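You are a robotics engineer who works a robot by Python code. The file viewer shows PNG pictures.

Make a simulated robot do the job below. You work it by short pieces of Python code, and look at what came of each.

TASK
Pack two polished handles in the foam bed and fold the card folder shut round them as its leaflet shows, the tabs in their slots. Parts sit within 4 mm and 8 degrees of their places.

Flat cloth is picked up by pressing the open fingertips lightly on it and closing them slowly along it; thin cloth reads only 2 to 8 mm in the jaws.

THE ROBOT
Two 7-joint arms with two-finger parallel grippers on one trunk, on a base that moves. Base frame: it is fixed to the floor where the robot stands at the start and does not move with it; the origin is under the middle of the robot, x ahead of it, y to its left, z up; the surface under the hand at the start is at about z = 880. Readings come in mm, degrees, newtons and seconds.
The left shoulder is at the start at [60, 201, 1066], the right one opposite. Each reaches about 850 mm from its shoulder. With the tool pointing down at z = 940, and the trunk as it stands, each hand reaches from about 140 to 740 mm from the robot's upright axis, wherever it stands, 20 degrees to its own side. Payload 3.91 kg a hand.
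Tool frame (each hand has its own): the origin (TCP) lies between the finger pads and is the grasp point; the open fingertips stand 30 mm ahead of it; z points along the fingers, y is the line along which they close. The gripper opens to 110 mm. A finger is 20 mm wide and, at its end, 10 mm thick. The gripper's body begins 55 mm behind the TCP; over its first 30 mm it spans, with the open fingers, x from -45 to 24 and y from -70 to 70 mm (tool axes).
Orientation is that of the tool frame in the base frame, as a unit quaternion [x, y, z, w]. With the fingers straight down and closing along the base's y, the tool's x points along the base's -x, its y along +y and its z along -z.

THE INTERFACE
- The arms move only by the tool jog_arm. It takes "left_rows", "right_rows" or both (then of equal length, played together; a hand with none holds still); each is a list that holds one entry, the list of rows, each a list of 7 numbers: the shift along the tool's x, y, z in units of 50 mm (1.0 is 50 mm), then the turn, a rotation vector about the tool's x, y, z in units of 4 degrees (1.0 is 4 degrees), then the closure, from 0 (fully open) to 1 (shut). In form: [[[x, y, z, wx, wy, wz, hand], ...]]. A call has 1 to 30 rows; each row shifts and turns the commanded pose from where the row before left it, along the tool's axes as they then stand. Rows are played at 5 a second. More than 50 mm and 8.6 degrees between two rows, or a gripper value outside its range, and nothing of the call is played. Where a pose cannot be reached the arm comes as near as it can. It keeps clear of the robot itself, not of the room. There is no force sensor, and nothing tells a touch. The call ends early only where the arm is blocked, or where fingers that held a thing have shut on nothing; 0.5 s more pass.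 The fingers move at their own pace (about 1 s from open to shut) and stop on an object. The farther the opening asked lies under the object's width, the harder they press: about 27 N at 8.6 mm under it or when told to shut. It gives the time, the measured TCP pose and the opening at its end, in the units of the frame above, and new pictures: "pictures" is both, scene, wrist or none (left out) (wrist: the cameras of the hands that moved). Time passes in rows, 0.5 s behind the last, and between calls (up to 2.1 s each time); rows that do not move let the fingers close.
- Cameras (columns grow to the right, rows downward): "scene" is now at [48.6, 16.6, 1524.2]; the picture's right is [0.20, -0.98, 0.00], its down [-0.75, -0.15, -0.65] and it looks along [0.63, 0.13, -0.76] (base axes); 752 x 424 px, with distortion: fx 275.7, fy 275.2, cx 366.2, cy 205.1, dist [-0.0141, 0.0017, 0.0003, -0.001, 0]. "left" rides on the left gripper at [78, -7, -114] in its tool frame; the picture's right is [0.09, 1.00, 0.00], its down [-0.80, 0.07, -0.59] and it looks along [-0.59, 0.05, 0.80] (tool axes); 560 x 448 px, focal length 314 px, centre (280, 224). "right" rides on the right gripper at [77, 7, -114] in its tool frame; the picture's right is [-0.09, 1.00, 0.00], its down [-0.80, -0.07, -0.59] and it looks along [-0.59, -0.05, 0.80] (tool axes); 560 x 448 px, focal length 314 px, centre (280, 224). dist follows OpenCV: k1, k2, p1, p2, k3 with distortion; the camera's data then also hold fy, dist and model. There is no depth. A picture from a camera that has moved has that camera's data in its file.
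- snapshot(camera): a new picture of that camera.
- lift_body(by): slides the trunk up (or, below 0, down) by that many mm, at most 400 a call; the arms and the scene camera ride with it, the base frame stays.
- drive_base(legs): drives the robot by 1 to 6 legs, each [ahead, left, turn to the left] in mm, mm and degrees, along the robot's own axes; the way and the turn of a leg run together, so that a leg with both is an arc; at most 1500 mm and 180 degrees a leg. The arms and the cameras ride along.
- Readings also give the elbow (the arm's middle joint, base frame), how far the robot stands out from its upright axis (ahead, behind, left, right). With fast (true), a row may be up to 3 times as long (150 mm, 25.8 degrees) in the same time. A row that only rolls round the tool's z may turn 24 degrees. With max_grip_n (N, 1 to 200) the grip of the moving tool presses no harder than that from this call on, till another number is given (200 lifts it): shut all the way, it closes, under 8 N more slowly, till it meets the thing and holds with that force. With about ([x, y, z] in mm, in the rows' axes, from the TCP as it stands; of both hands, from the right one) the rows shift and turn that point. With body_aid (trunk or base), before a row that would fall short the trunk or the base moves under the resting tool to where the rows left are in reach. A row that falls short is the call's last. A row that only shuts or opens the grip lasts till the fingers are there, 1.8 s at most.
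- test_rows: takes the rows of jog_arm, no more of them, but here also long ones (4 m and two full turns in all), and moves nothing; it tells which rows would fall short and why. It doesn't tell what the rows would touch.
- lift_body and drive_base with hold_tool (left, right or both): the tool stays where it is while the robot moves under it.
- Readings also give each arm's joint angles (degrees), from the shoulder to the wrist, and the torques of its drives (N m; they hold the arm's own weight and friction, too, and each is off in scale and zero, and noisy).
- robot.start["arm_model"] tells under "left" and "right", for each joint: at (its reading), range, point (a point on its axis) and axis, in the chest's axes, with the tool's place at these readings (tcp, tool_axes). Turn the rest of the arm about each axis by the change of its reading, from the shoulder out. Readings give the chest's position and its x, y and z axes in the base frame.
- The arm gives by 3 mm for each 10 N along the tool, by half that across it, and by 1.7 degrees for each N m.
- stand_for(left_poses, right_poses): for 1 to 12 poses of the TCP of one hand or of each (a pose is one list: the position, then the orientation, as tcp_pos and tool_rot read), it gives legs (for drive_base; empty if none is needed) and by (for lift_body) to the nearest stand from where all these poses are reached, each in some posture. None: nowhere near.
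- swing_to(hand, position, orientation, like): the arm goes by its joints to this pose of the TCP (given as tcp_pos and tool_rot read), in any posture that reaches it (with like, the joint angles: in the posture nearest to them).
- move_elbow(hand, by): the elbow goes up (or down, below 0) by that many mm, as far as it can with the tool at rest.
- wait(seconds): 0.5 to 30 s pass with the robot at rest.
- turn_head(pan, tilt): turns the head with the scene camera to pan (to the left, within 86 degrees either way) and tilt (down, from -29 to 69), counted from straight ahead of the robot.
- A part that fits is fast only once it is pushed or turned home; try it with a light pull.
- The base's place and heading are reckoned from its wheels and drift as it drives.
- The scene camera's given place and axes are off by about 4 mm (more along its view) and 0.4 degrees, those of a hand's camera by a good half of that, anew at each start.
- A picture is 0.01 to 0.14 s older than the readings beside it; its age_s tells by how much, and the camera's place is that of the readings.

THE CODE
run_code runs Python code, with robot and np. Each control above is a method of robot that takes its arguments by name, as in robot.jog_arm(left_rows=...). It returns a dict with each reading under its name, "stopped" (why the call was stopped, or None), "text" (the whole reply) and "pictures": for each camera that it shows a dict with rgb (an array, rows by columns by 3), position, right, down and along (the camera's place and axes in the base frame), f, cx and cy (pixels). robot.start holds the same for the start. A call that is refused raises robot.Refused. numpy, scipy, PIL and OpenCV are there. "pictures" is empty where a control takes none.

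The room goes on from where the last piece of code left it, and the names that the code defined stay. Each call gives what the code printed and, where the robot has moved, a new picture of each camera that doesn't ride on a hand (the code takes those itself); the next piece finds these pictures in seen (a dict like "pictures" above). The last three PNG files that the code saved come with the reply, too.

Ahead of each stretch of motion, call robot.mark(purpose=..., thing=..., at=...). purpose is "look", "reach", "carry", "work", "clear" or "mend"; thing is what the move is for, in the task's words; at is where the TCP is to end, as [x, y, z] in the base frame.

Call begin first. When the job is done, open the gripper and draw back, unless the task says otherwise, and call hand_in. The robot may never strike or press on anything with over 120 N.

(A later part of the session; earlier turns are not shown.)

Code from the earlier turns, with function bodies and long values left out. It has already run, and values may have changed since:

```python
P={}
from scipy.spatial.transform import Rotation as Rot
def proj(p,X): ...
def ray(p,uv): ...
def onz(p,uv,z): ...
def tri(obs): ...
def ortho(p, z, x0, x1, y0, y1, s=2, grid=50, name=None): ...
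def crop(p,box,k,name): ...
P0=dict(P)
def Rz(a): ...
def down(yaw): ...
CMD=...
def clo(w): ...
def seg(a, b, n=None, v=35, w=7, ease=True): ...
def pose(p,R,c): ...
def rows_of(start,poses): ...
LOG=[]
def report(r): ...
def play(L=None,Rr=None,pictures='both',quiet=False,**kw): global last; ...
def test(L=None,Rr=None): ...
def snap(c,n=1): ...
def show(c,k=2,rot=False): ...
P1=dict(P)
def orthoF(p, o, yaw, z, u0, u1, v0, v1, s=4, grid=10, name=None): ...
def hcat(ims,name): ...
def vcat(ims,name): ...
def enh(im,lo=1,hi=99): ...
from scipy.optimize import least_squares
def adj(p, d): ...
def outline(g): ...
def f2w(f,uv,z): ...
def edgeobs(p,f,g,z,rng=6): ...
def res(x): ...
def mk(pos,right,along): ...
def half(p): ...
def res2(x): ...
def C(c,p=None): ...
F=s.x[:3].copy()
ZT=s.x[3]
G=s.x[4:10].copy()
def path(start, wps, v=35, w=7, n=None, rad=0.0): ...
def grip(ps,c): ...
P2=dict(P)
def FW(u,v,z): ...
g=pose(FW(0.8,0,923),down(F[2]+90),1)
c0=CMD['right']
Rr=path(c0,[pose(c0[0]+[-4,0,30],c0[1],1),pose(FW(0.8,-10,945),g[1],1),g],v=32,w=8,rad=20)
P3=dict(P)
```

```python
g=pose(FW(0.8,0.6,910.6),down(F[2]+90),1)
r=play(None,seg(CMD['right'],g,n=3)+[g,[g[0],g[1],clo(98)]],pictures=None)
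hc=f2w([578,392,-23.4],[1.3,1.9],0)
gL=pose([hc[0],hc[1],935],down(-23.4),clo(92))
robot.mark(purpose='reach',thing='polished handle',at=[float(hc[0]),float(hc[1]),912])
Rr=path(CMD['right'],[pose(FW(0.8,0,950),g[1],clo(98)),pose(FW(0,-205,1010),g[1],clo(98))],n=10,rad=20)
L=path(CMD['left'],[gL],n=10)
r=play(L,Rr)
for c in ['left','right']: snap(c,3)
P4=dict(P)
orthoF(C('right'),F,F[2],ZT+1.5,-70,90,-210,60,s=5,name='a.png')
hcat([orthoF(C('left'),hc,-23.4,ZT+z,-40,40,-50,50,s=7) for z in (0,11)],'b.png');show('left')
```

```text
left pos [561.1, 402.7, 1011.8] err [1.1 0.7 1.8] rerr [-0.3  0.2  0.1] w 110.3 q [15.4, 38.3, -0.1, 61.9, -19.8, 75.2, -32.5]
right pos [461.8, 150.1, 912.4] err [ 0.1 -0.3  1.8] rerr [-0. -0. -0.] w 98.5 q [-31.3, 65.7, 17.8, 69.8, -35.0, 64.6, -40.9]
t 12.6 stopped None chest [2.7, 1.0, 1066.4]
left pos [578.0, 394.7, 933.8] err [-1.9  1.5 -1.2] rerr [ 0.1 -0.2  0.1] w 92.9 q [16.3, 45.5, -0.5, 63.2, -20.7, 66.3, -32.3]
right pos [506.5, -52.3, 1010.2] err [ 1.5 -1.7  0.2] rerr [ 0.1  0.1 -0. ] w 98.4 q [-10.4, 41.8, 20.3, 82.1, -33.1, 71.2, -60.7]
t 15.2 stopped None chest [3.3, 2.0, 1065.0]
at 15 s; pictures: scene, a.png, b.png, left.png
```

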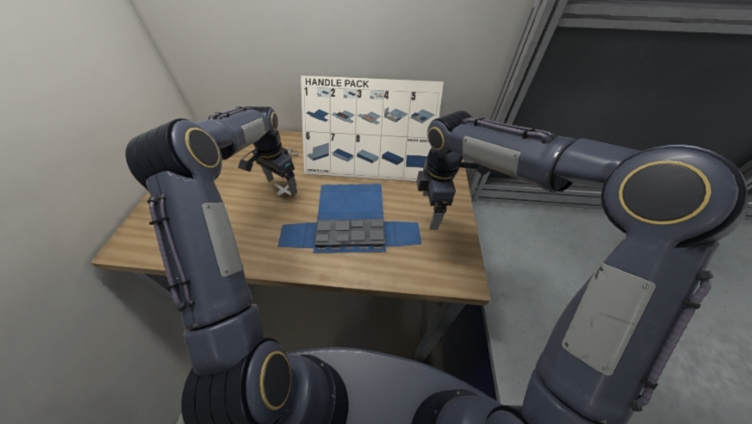

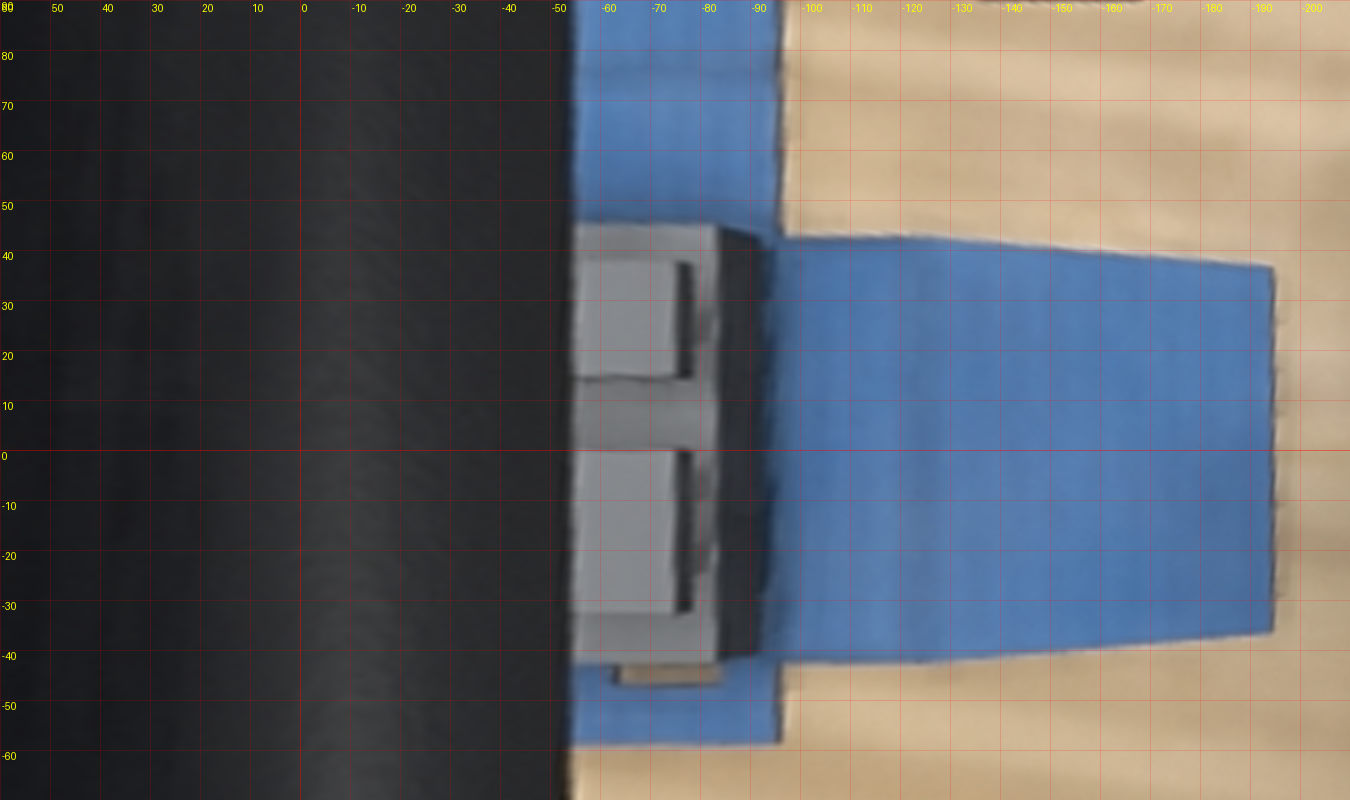

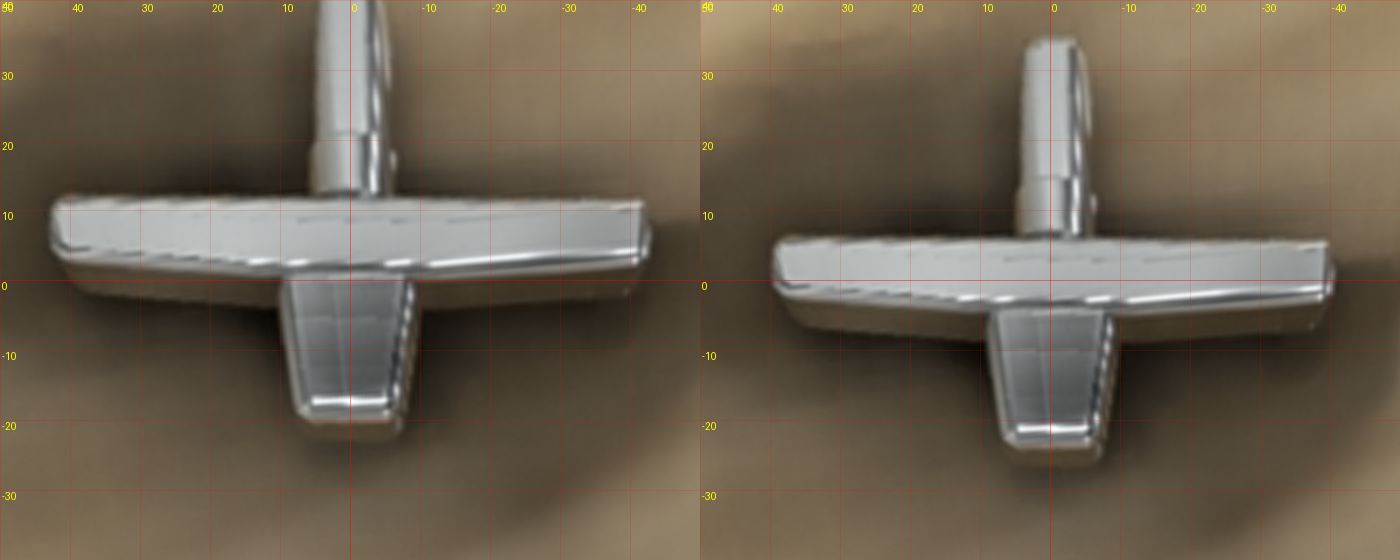

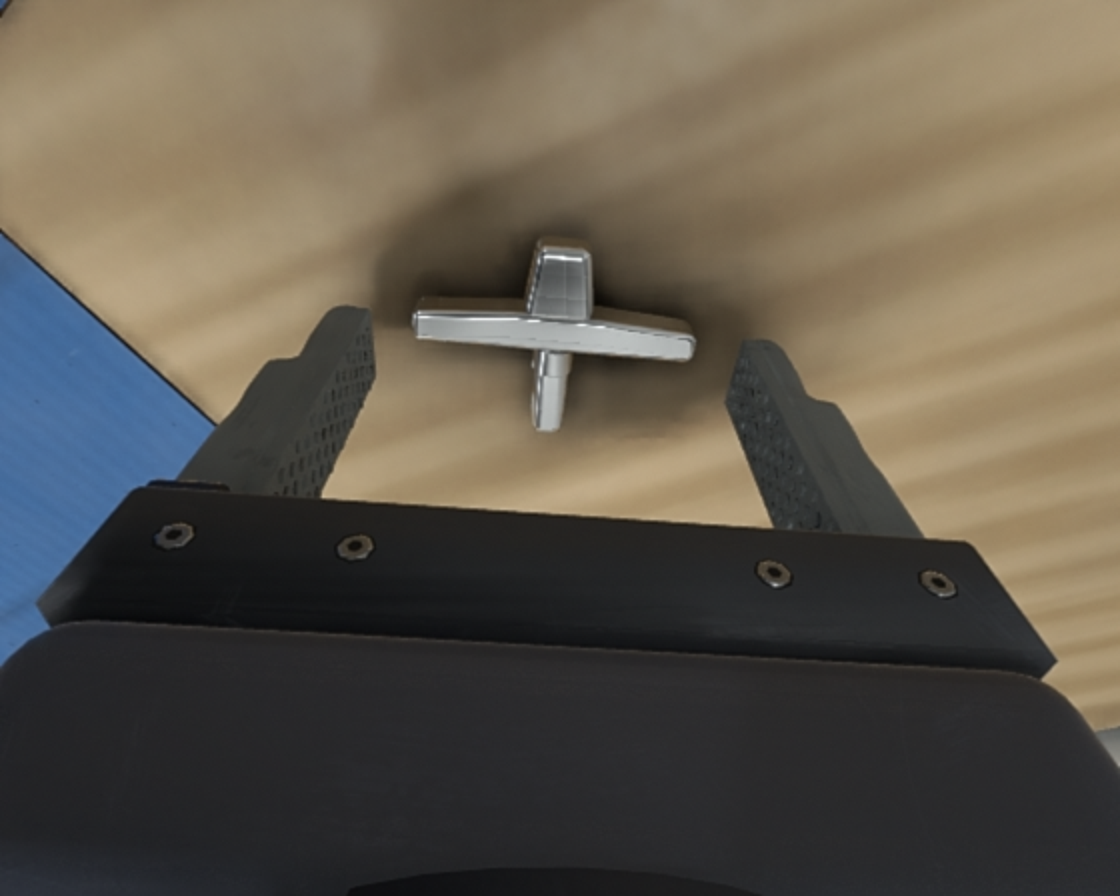

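```python
print(CMD['left'][1].inv().apply(P['left']['position']-CMD['left'][0]),CMD['right'][1].inv().apply(P['right']['position']-CMD['right'][0]))
p=f2w([hc[0],hc[1],-23.4],[1.0,-0.3],912.5)
g=pose(p,down(-23.4),clo(92))
r=play(grip(seg(CMD['left'],g,n=3)+[g],1.0),None,max_grip_n=15)
P5=dict(P)
if 74<r['left_width']<82:
    h=pose(FW(-4.8,47.5,938),down(F[2]),1)
    robot.mark(purpose='carry',thing='polished handle',at=FW(-4.8,47.5,925).tolist())
    r=play(path(CMD['left'],[pose(p+[0,0,40],g[1],1),pose(h[0]+[0,0,18],h[1],1),h],v=30,rad=18),None)
    snap('left',3);P6=dict(P);show('left')
    hcat([orthoF(C('left'),F,F[2],ZT+z,-65,50,-10,110,s=6) for z in (16.5,12+25.5)],'b.png')
```

```text
[  79.71   -8.05 -112.8 ] [  79.82    7.06 -113.9 ]
left pos [579.2, 392.6, 913.7] err [-1.5  0.   1.2] rerr [0.  0.  0.2] w 79.6 q [16.9, 47.7, -0.7, 63.4, -20.8, 64.1, -32.2]
right pos [506.6, -52.0, 1010.2] err [ 1.6 -1.4  0.2] rerr [-0. -0. -0.] w 98.4 q [-10.5, 41.8, 20.3, 82.1, -33.1, 71.2, -60.6]
t 17.4 stopped None chest [3.2, 2.0, 1065.0]
left pos [445.3, 194.4, 938.7] err [-0.9 -0.6  0.7] rerr [ 0.  -0.1  0.3] w 79.6 q [-12.2, 29.6, -9.1, 106.2, -21.3, 47.8, 31.5]
right pos [506.7, -52.4, 1010.1] err [ 1.7 -1.8  0.1] rerr [ 0.1  0.1 -0. ] w 98.4 q [-10.5, 41.9, 20.3, 82.0, -33.1, 71.2, -60.7]
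t 20.4 stopped None chest [3.0, 1.5, 1065.0]
at 20 s; pictures: scene, left.png, b.png
```

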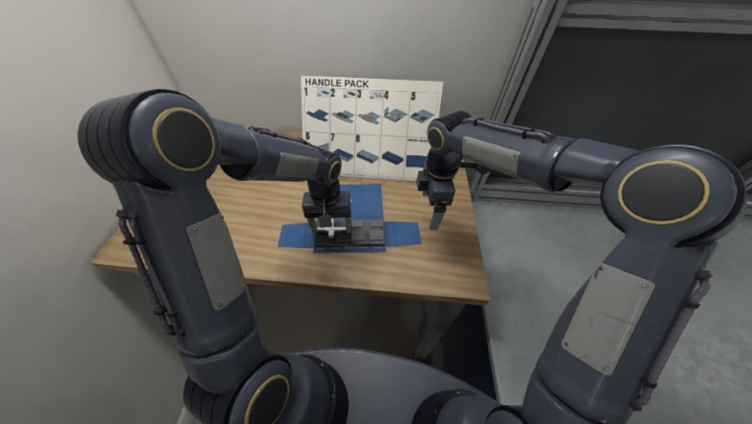

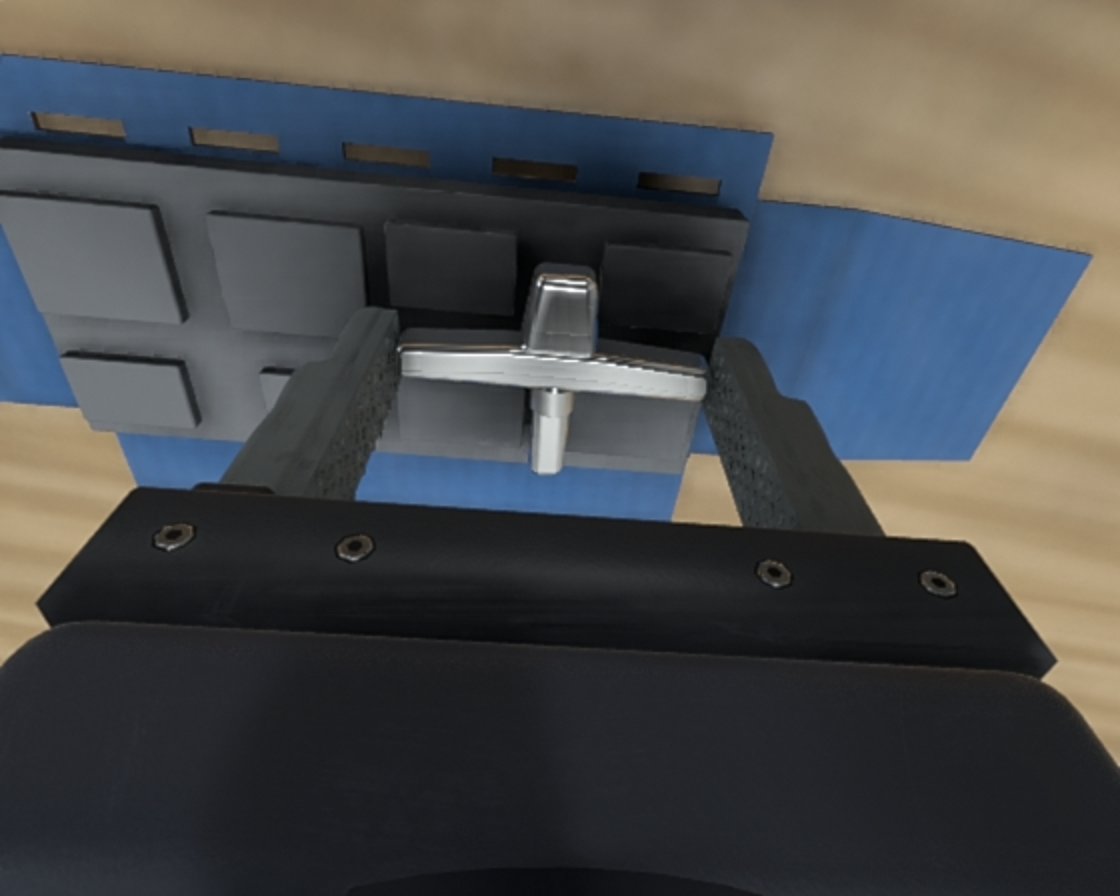

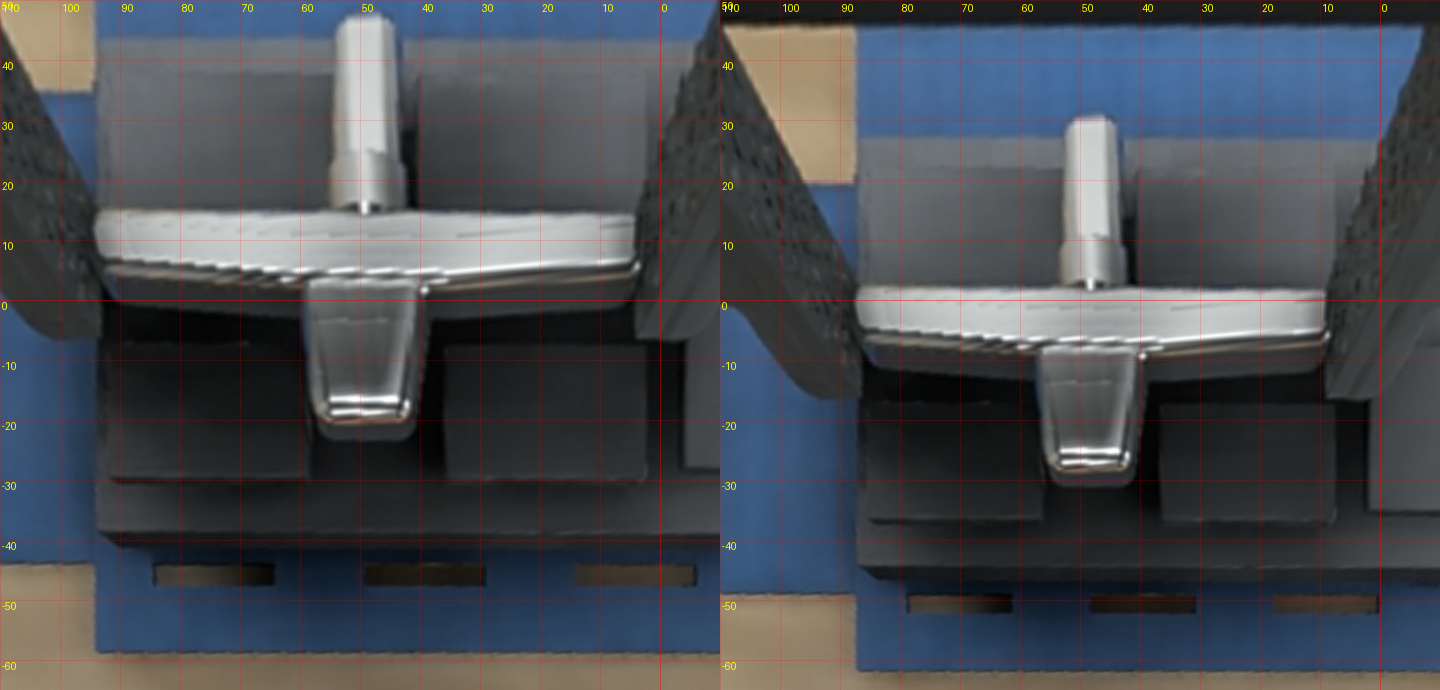

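```python
g=pose(FW(-4.5,46.5,925.3),down(F[2]),1)
r=play(seg(CMD['left'],g,n=4)+[g,[g[0],g[1],clo(90)]],None)
snap('left',3);P7=dict(P);show('left')
hcat([orthoF(C('left'),F,F[2],ZT+z,-65,50,-10,110,s=6) for z in (17.5,25)],'b.png')
orthoF(C('scene',P0['scene']),(750,450),0,ZT+10,-80,80,-130,80,s=5,name='a.png')
sc=C('scene',P1['scene'])
print('leg',onz(sc,(425,357),0),'leaflet bottom',onz(sc,(303.5,173.5),ZT),onz(sc,(430.7,181.5),ZT))
for uv in [(300.3,75.3),(443.2,81.2)]:
    print([onz(sc,uv,z).round() for z in (1100,1150,1180)])
print('base front',[onz(sc,(350,347),z).round() for z in (200,300,400)])
print(robot.stand_for(left_poses=[[752,456,912,0,1,0,0]])['text'])
```

```text
left pos [445.7, 195.6, 928.9] err [-1.   1.5  3.6] rerr [-0.3 -0.2  0.1] w 91.7 q [-11.5, 31.0, -9.2, 106.3, -21.2, 46.0, 31.3]
right pos [506.4, -52.4, 1010.0] err [ 1.4 -1.8  0. ] rerr [ 0.1  0.1 -0. ] w 98.4 q [-10.5, 42.0, 20.3, 81.9, -33.1, 71.2, -60.7]
t 22.2 stopped None chest [1.4, 0.9, 1065.1]
leg [ 389.25 -207.56    0.  ] leaflet bottom [671.93 361.22 875.53] [717.42 -64.06 875.53]
[array([ 904.,  414., 1100.]), array([ 803.,  367., 1150.]), array([ 742.,  339., 1180.])]
[array([ 954.,  -54., 1100.]), array([ 847.,  -46., 1150.]), array([ 782.,  -41., 1180.])]
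base front [array([320., 147., 200.]), array([299., 137., 300.]), array([278., 127., 400.])]
legs: [[225.0, 150.0, 0.0], [0.0, 0.0, -15.0]]
by: -200.0
at 22 s; pictures: scene, left.png, b.png, a.png
```

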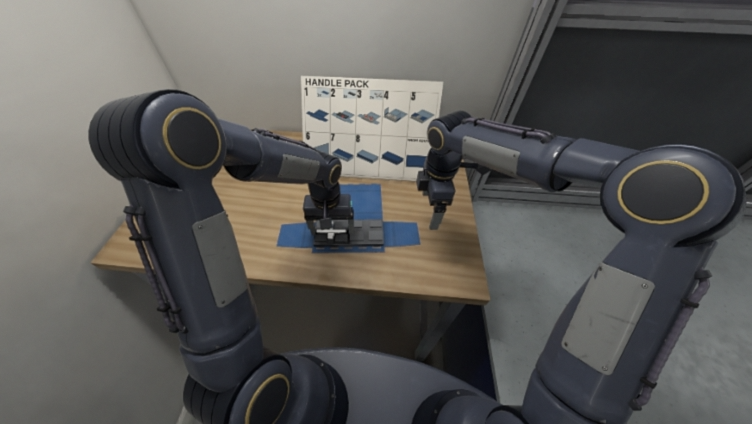

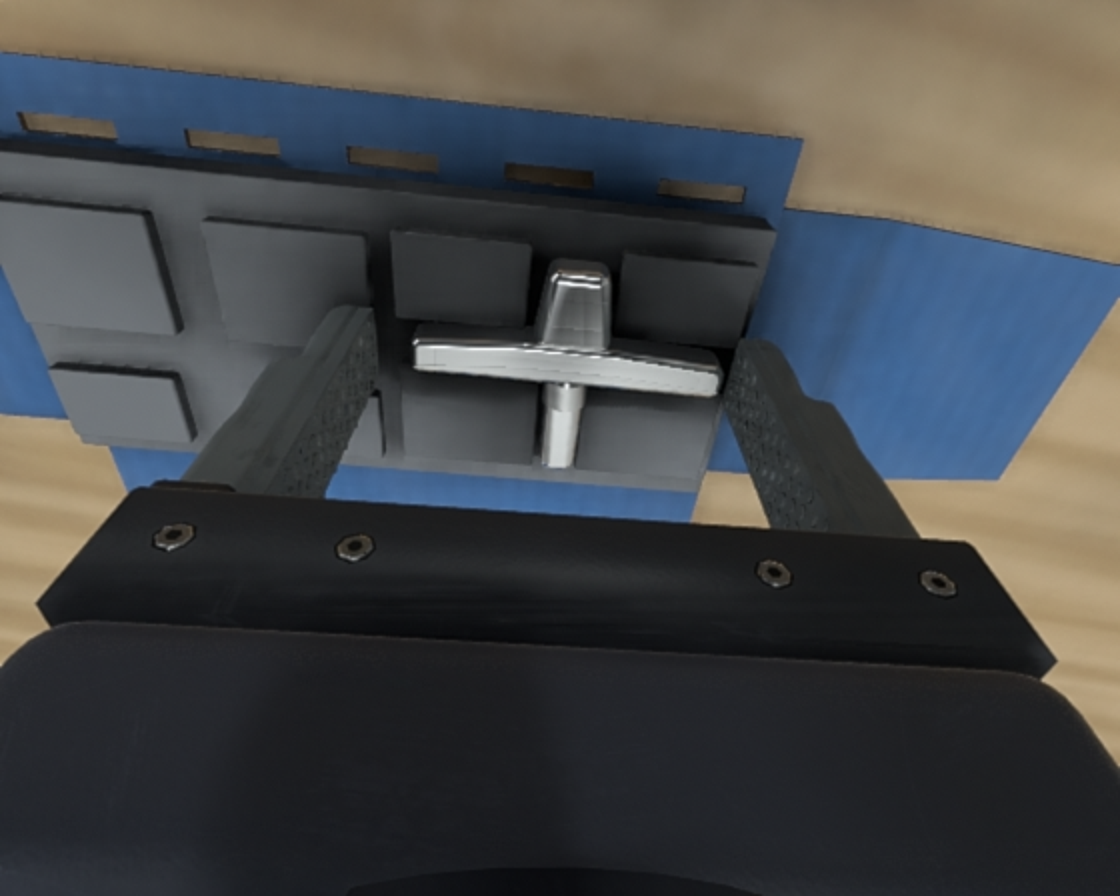

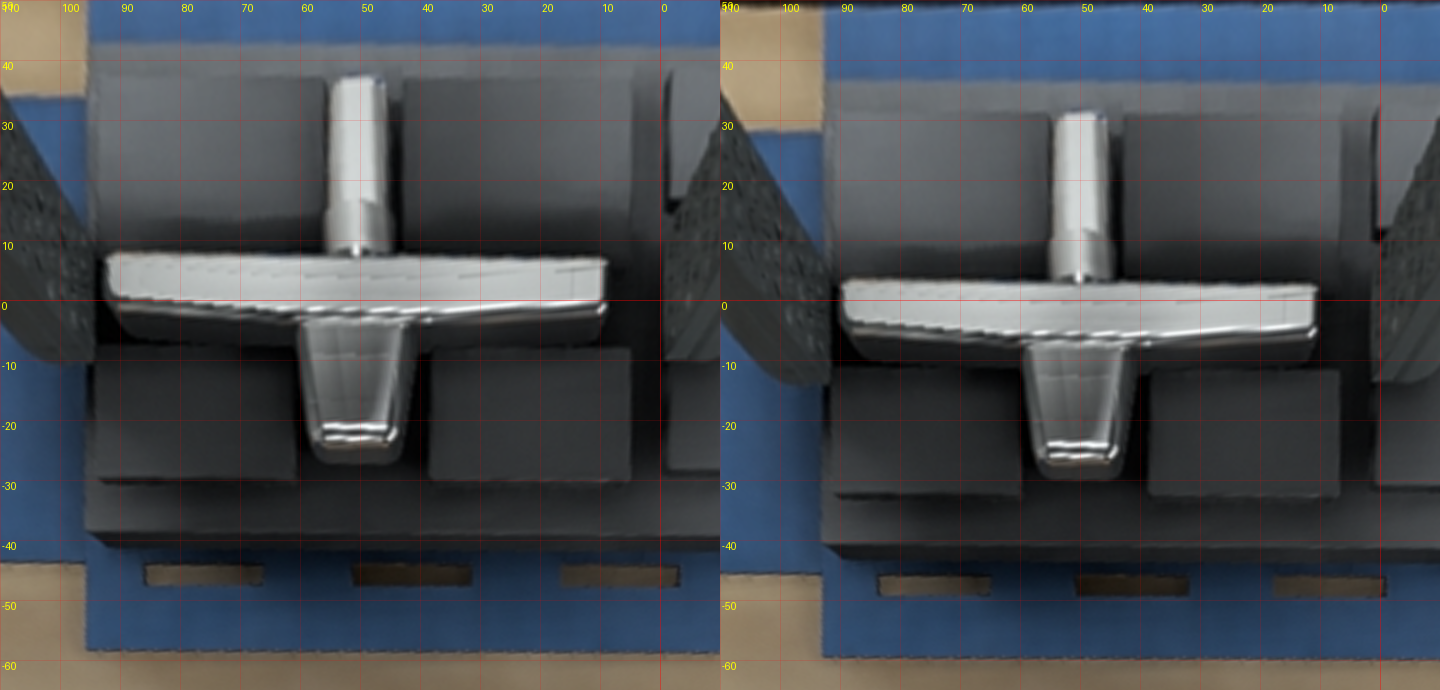

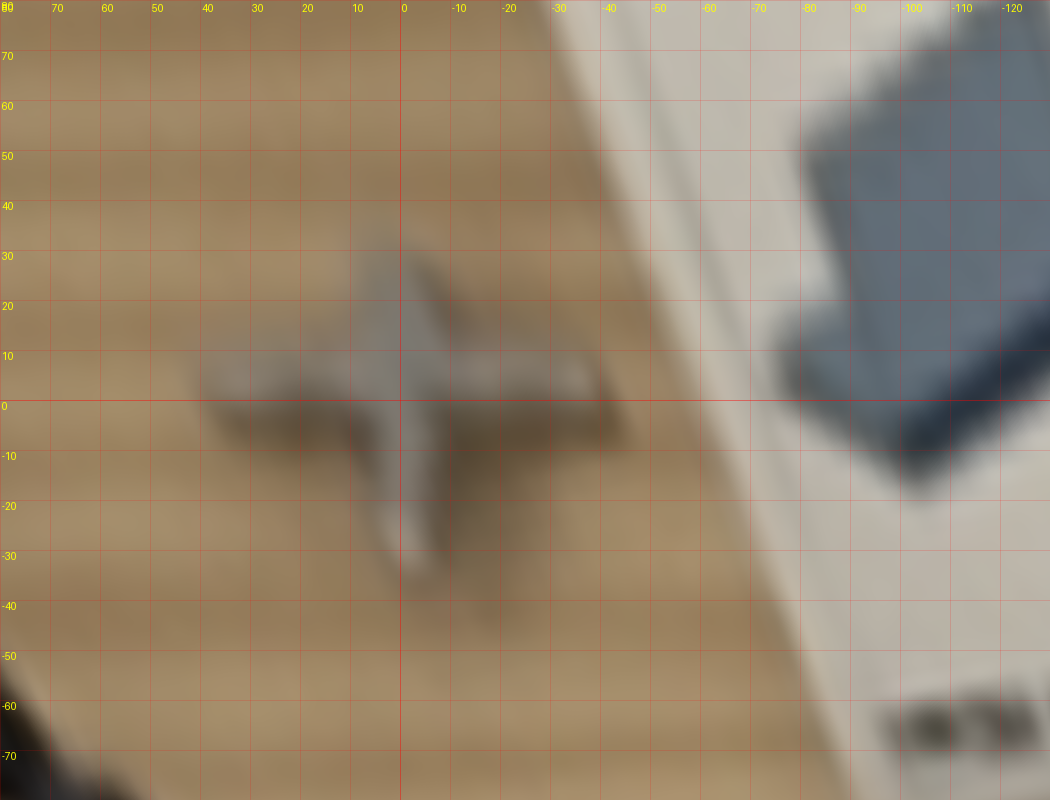

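```python
c0=CMD['left']
robot.mark(purpose='reach',thing='second polished handle',at=[752,450,913])
r=play(path(c0,[pose(c0[0]+[0,0,45],c0[1],c0[2]),pose([565,345,1000],down(0),clo(92))],v=30,rad=15),None,pictures=None)
r=robot.drive_base(legs=[[112,105,0]],hold_tool='right');print(r['text']);LOG.append(r);last=r
for c in ['left','right','scene']: snap(c,3)
P8=dict(P);show('left');show('right')
```

```text
left pos [563.9, 343.6, 998.7] err [-1.1 -1.4 -1.3] rerr [0.1 0.1 0.2] w 92.6 q [5.9, 38.3, -6.5, 67.7, -16.7, 71.0, -5.7]
right pos [506.5, -52.2, 1010.3] err [ 1.5 -1.6  0.3] rerr [ 0.1  0.1 -0. ] w 98.4 q [-10.5, 41.8, 20.3, 82.1, -33.1, 71.2, -60.6]
t 24.8 stopped None chest [2.1, -0.6, 1065.3]
time: 31.2
left_tcp_pos: [665.1, 442.2, 1000.3]
left_tool_rot: [-0.003, 1.0, 0.001, -0.001]
left_width: 92.6
left_joint angles: [5.9, 38.4, -6.5, 67.6, -16.7, 71.0, -5.6]
left_joint torques: [-5.28, -15.56, 1.65, -5.88, -0.07, 0.04, -0.02]
left_elbow: [370.6, 409.0, 1307.2]
right_tcp_pos: [505.0, -50.4, 1010.3]
right_tool_rot: [0.779, -0.627, -0.001, 0.0]
right_width: 98.4
right_joint angles: [0.6, 20.3, 20.7, 109.5, -29.7, 61.9, -66.3]
right_joint torques: [-2.89, -14.27, 3.11, -6.41, 0.07, -0.04, -0.09]
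right_elbow: [277.5, -210.9, 1363.2]
trunk travel left (down, up): [-510.0, 80.0]
robot x, y, heading: [99.3, 97.0, 0.1]
stands out: [610.0, 287.0, 405.0, 383.0]
chest position: [102.4, 97.9, 1065.5]
chest axes: [[1.0, 0.0015, -0.0021], [-0.0015, 1.0, -0.0003], [0.0021, 0.0003, 1.0]]
head pan, tilt: [11.4, 49.7]
stopped in leg 1: the robot was blocked (the scanner: something stands in the base's way); the commanded pose is now the measured one
at 31 s; pictures: scene, left.png, right.png
```

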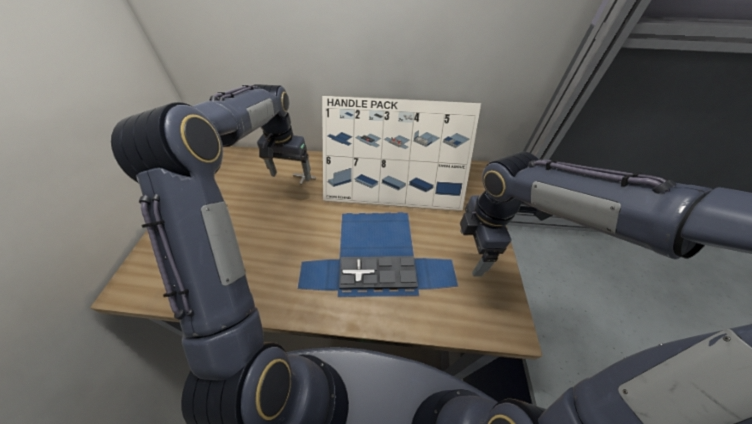

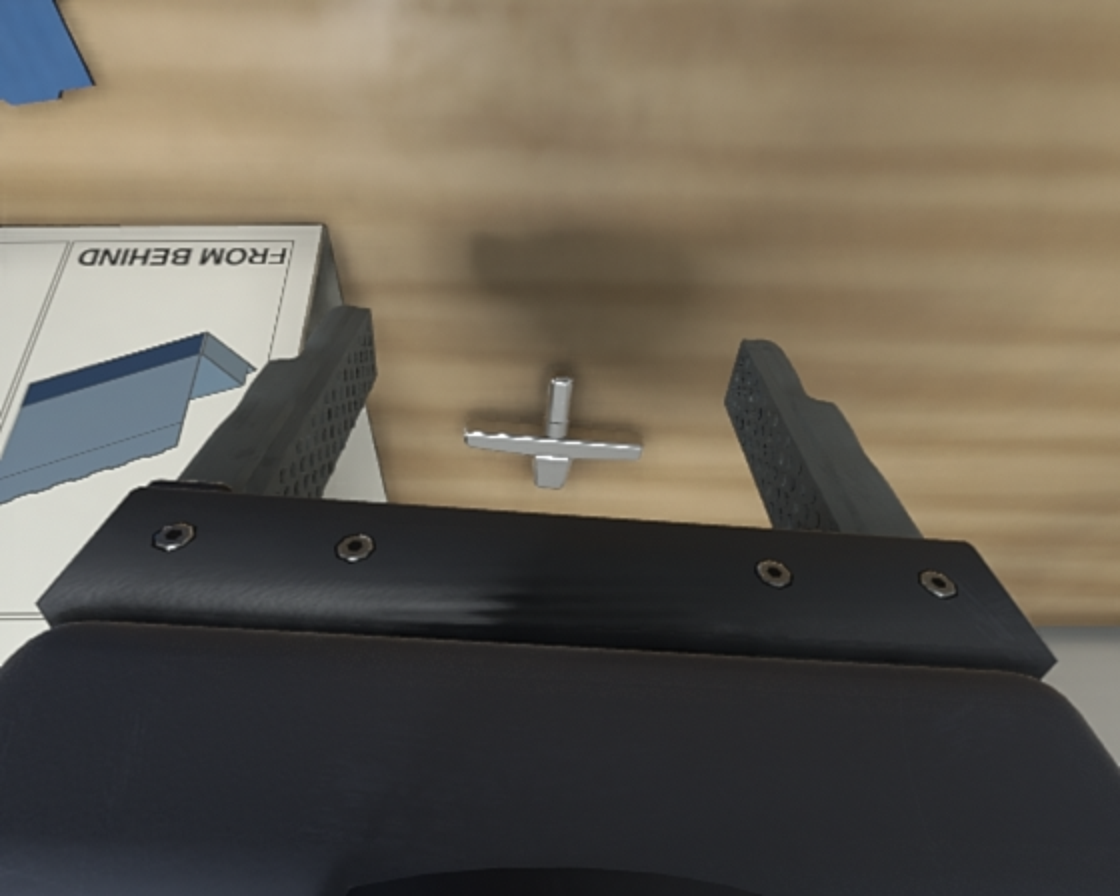

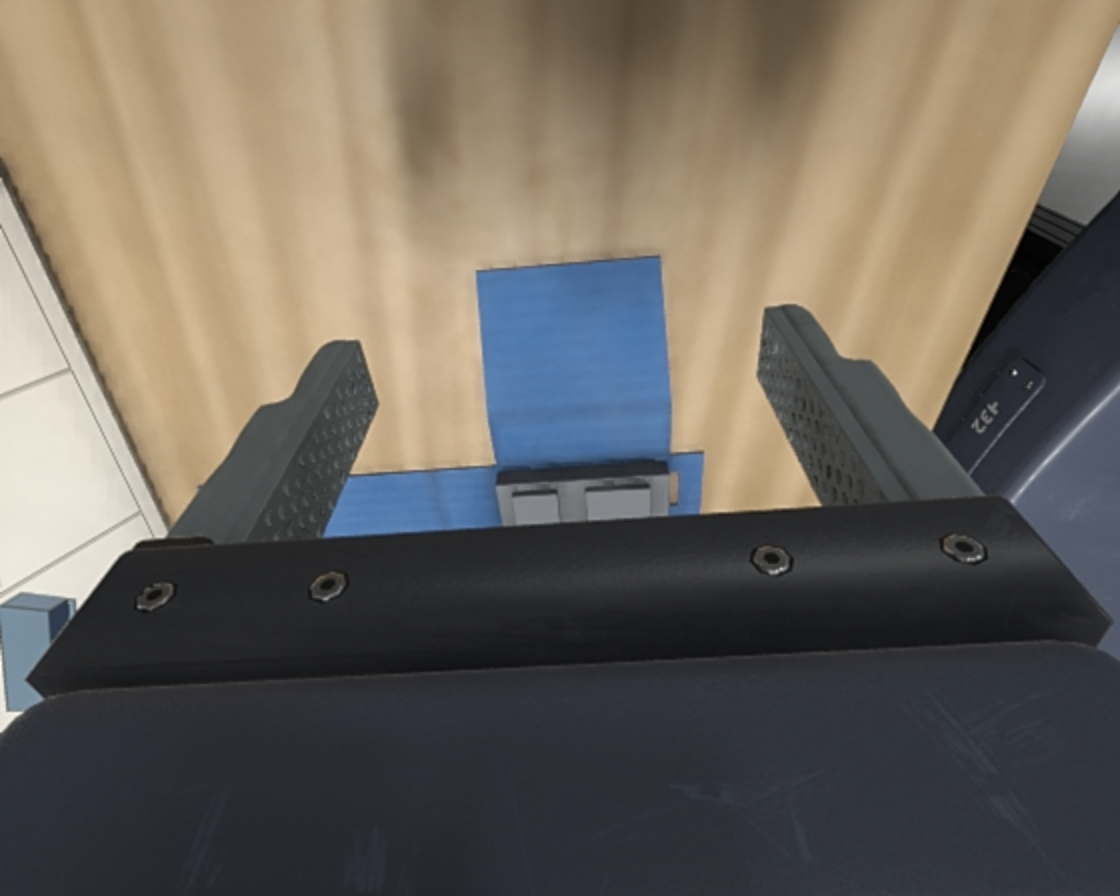

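```python
for r_ in LOG: print(r_['time'],r_['left_tcp_pos'],r_['left_joint torques'],r_['right_joint torques'])
for q in (P4,P5,P6,P7,P8): print(q['left']['position'])
CMD['left']=[np.array([665.6,442.8,1000.0]),down(0.2),CMD['left'][2]]
CMD['right']=[np.array([505.3,-50.8,1010.1]),down(102.37),CMD['right'][2]]
for h in CMD: print(CMD[h][1].inv().apply(P[h]['position']-CMD[h][0]))
orthoF(C('left'),(750,450),0,ZT+2+12,-100,50,-130,60,s=6,name='a.png')
print(onz(C('left'),(326/2,225/2),ZT+2),onz(C('left'),(387/2,500/2),ZT+2))
crop(P['scene'],(315,90,490,215),8,'s.png')
print(tri([(C('scene',P1['scene']),(300.3,75.3)),(C('scene'),(322.3,95.7))]))
```

```text
3.0 [560.7, 402.3, 1012.2] [-5.26, -16.45, 1.98, -5.91, -0.1, 0.11, -0.02] [-4.28, -18.88, 3.09, -7.38, 0.16, 0.03, -0.03]
5.0 [560.7, 402.6, 1012.2] [-5.04, -15.75, 1.97, -6.2, -0.05, 0.11, -0.04] [-5.02, -24.48, 2.8, -6.92, 0.08, -0.09, -0.08]
7.2 [560.8, 402.6, 1012.1] [-5.06, -16.31, 1.86, -5.94, -0.07, 0.05, -0.05] [-5.21, -24.19, 2.59, -6.82, 0.01, -0.1, -0.07]
11.2 [561.0, 402.6, 1011.9] [-5.0, -16.3, 1.87, -6.02, -0.08, 0.05, -0.02] [-4.0, -24.99, 3.91, -6.25, 0.09, -0.1, -0.05]
12.6 [561.1, 402.7, 1011.8] [-5.1, -16.69, 1.86, -5.58, -0.09, 0.07, 0.0] [-4.01, -23.53, 3.53, -5.99, 0.0, -0.02, -0.08]
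15.2 [578.0, 394.7, 933.8] [-5.76, -17.74, 1.76, -5.4, -0.07, 0.07, -0.02] [-4.32, -19.93, 3.9, -7.1, -0.07, 0.0, -0.05]
17.4 [579.2, 392.6, 913.7] [-5.48, -17.09, 2.35, -5.92, 0.05, 0.21, -0.06] [-3.94, -20.33, 4.39, -7.02, 0.07, -0.1, 0.01]
20.4 [445.3, 194.4, 938.7] [-3.56, -11.75, 1.86, -4.68, -0.03, -0.02, -0.06] [-4.22, -21.23, 3.88, -6.38, 0.07, -0.13, -0.05]
22.2 [445.7, 195.6, 928.9] [-3.26, -8.15, 1.71, -2.55, 0.1, -0.25, -0.02] [-4.12, -20.85, 4.09, -6.83, 0.09, -0.07, -0.1]
24.8 [563.9, 343.6, 998.7] [-5.73, -15.85, 1.39, -5.61, -0.22, 0.0, 0.02] [-4.42, -20.23, 4.11, -6.77, 0.07, -0.08, -0.09]
31.2 [665.1, 442.2, 1000.3] [-5.28, -15.56, 1.65, -5.88, -0.07, 0.04, -0.02] [-2.89, -14.27, 3.11, -6.41, 0.07, -0.04, -0.09]
[ 503.6  417.5 1047.8]
[ 505.4  418.  1026.3]
[ 371.3  171.5 1052.4]
[ 372.9  171.4 1042.1]
[ 588.8  434.9 1114.3]
[  76.83   -7.63 -114.3 ]
[  76.37    8.87 -113.4 ]
[669.53 357.29 877.53] [804.36 370.71 877.53]
(array([ 797.46,  365.1 , 1152.38]), [0.0507812573145152, 0.07118845054306279])
at 31 s; pictures: a.png, s.png
```

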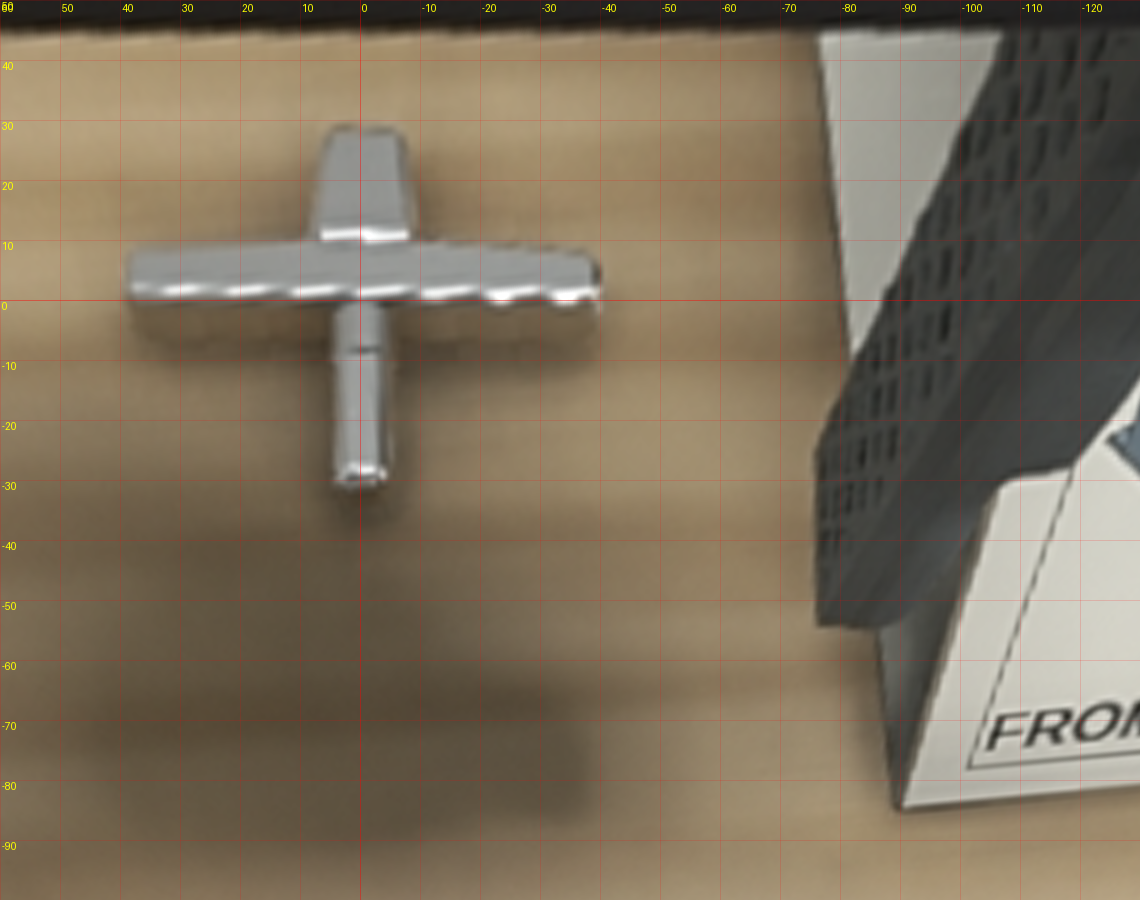

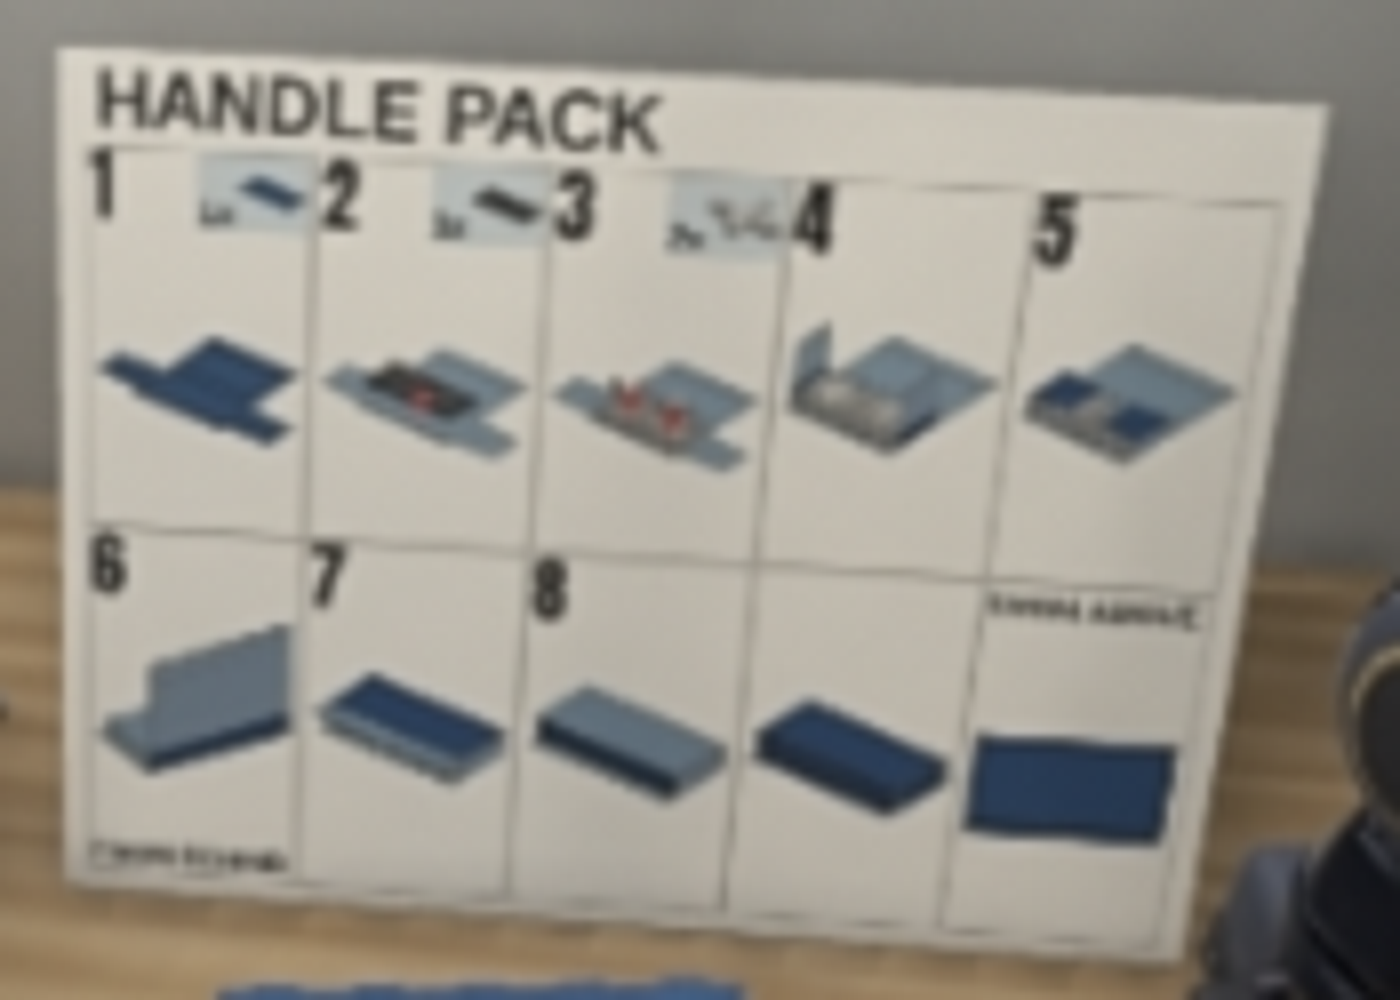

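```python
g=pose([754,450,914],down(-0.7),clo(92))
L=path(CMD['left'],[pose([752,450,945],g[1],clo(92)),g],v=24,rad=18)
test(L)
r=play(L+[g],None)
show('left')
orthoF(C('left'),(754,450),-0.7,ZT+2+12,-45,45,-60,60,s=6,name='a.png')
```

```text
every row is in reach
left pos [753.5, 450.4, 913.2] err [-0.5  0.4 -0.8] rerr [ 0.1  0.1 -0.1] w 92.6 q [9.7, 61.2, -5.6, 40.3, -15.3, 74.6, -9.5]
right pos [505.0, -50.5, 1010.4] err [-0.3  0.3  0.3] rerr [ 0.1  0.1 -0. ] w 98.4 q [0.6, 20.2, 20.7, 109.6, -29.7, 61.8, -66.3]
t 33.1 stopped None chest [102.7, 97.9, 1065.5]
at 33 s; pictures: scene, left.png, a.png
```

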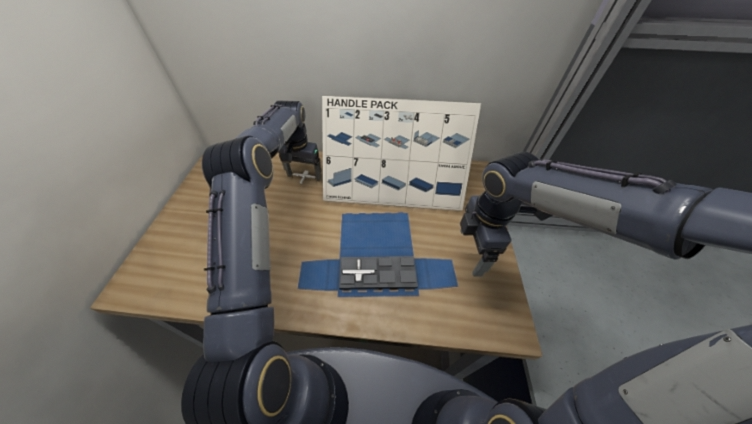

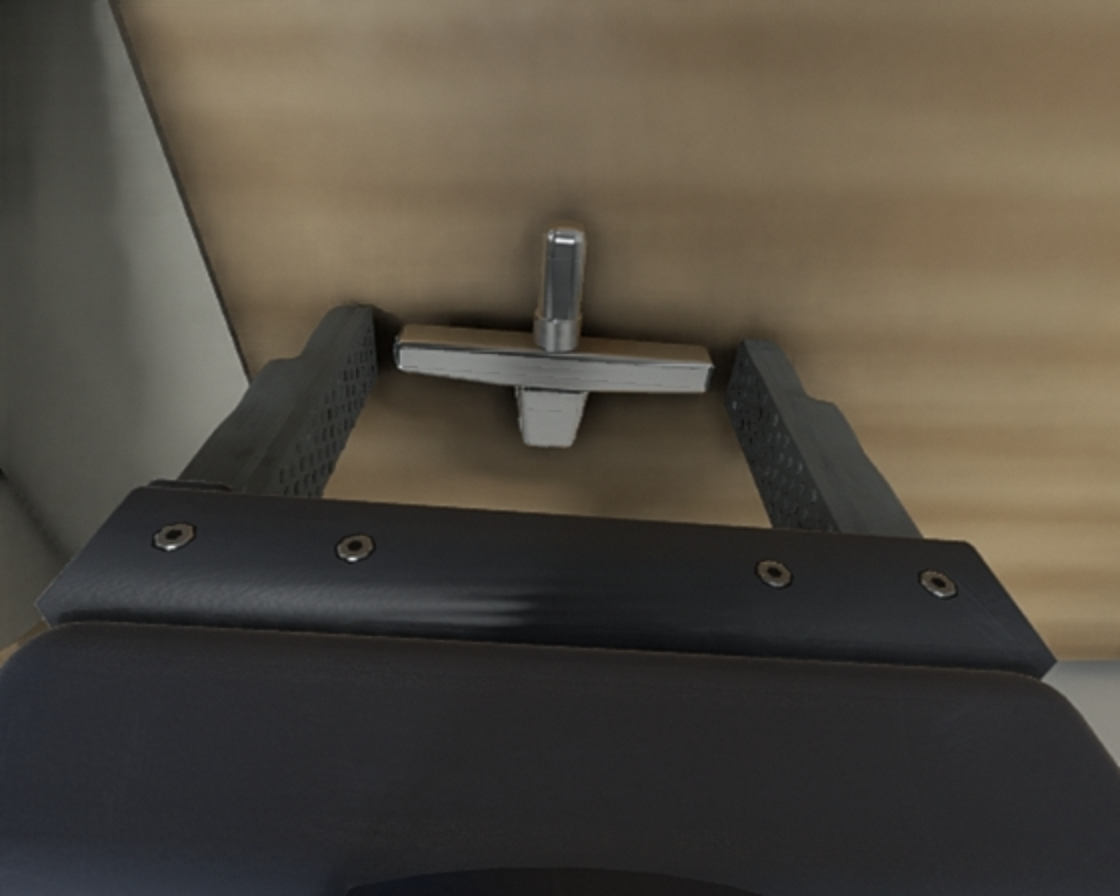

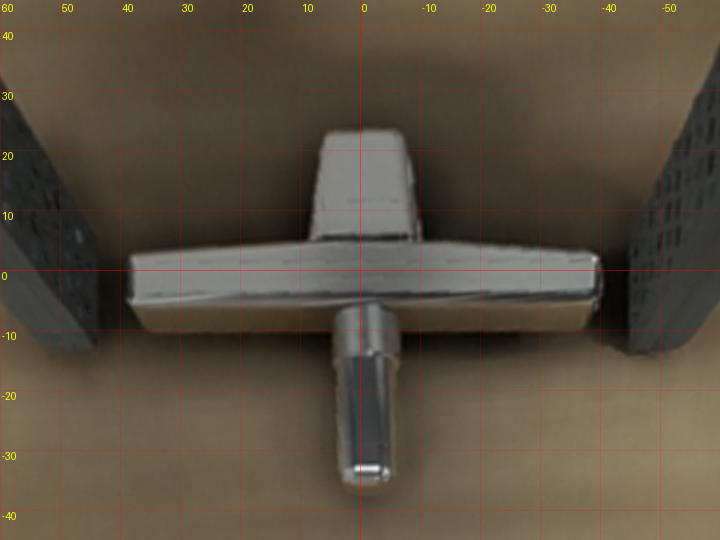

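```python
def fitF(p,f,z,edges=None,freez=True,g=None,rng=6):
    g=G if g is None else g; f=np.array(f,float)
    for it in range(2):
        ob=[o for o in edgeobs(p,f,g,z+.8,rng=rng if it==0 else 3.5) if edges is None or o[0] in edges]
        ks=np.array([o[0] for o in ob]);uv=np.array([o[1] for o in ob]);E=np.array(outline(g))[ks]
        def rs(x):
            zz=x[3] if freez else z
            A=f2w(x,E[:,0],zz);B=f2w(x,E[:,1],zz);t=B-A;n=np.stack([t[:,1],-t[:,0],0*t[:,0]],-1)
            top=(((p['position']-A)*n).sum(1)<0)*1.5;A[:,2]+=top;B[:,2]+=top
            a=proj(p,A);b=proj(p,B);d=b-a;d/=np.linalg.norm(d,axis=1)[:,None]
            return np.r_[((uv-a)[:,0]*d[:,1]-(uv-a)[:,1]*d[:,0])/.4,(x-np.r_[f,z])*.01]
        s=least_squares(rs,np.r_[f,z],loss='soft_l1');f=s.x[:3];z=s.x[3]
    return np.r_[f,z],len(ob),round(float(np.std(s.fun)*.4),2)
for nm,q,c in [('P4',P4,'right'),('P6',P6,'left'),('P7',P7,'left'),('P8',P8,'right'),('P8',P8,'scene')]:
    print(nm,c,fitF(C(c,q[c]),F+([-1,3,0] if nm in('P7','P8') else 0),877))
F=fitF(C('right',P8['right']),F+[-1,3,0],877)[0][:3]
c0=CMD['left']
r=play([[c0[0],c0[1],1.0]],None,pictures=None)
if 74<r['left_width']<82:
    h=pose(FW(6.4,-47.5,942),down(F[2]),1)
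    robot.mark(purpose='carry',thing='second polished handle',at=FW(6.4,-47.5,929.5).tolist())
    L=path(CMD['left'],[pose([748,451,945],c0[1],1),pose([610,425,965],c0[1],1),pose(h[0]+[0,0,20],h[1],1),h],v=36,rad=22)
    test(L)
    r=play(L,None)
    snap('left',3);P9=dict(P);show('left')
    ff=fitF(C('left'),F,877.5);print(ff);ff=ff[0]
    hcat([orthoF(C('left'),ff,ff[2],ff[3]+z,-65,50,-110,10,s=6) for z in (17.5,12+28)],'b.png')
```

```text
P4 right (array([460.82, 150.63,  12.36, 876.88]), 86, 0.11)
P6 left (array([462.55, 150.94,  12.3 , 877.26]), 110, 0.21)
P7 left (array([462.26, 153.15,  12.12, 877.3 ]), 101, 0.21)
P8 right (array([458.79, 154.24,  12.08, 876.66]), 86, 0.11)
P8 scene (array([459.54, 151.43,  12.23, 876.88]), 79, 0.05)
left pos [753.4, 450.6, 913.3] err [-0.6  0.6 -0.7] rerr [0.  0.2 0. ] w 79.8 q [9.8, 61.3, -5.6, 39.9, -15.2, 75.0, -9.6]
right pos [505.1, -50.5, 1010.3] err [-0.2  0.3  0.2] rerr [ 0.1  0.1 -0. ] w 98.4 q [0.6, 20.3, 20.7, 109.6, -29.7, 61.8, -66.3]
t 34.2 stopped None chest [102.7, 97.9, 1065.5]
every row is in reach
left pos [475.4, 107.2, 941.5] err [ 0.4 -1.9 -0.5] rerr [-0.   0.1  0.2] w 79.8 q [-37.9, 36.9, -5.5, 109.7, -18.7, 46.1, 59.7]
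right pos [504.8, -51.4, 1010.6] err [-0.5 -0.6  0.5] rerr [ 0.1  0.1 -0. ] w 98.4 q [0.6, 20.4, 20.7, 109.4, -29.7, 61.9, -66.3]
t 39.2 stopped None chest [102.7, 96.7, 1064.9]
(array([460.54, 153.51,  12.09, 876.67]), 111, 0.24)
at 39 s; pictures: scene, left.png, b.png
```

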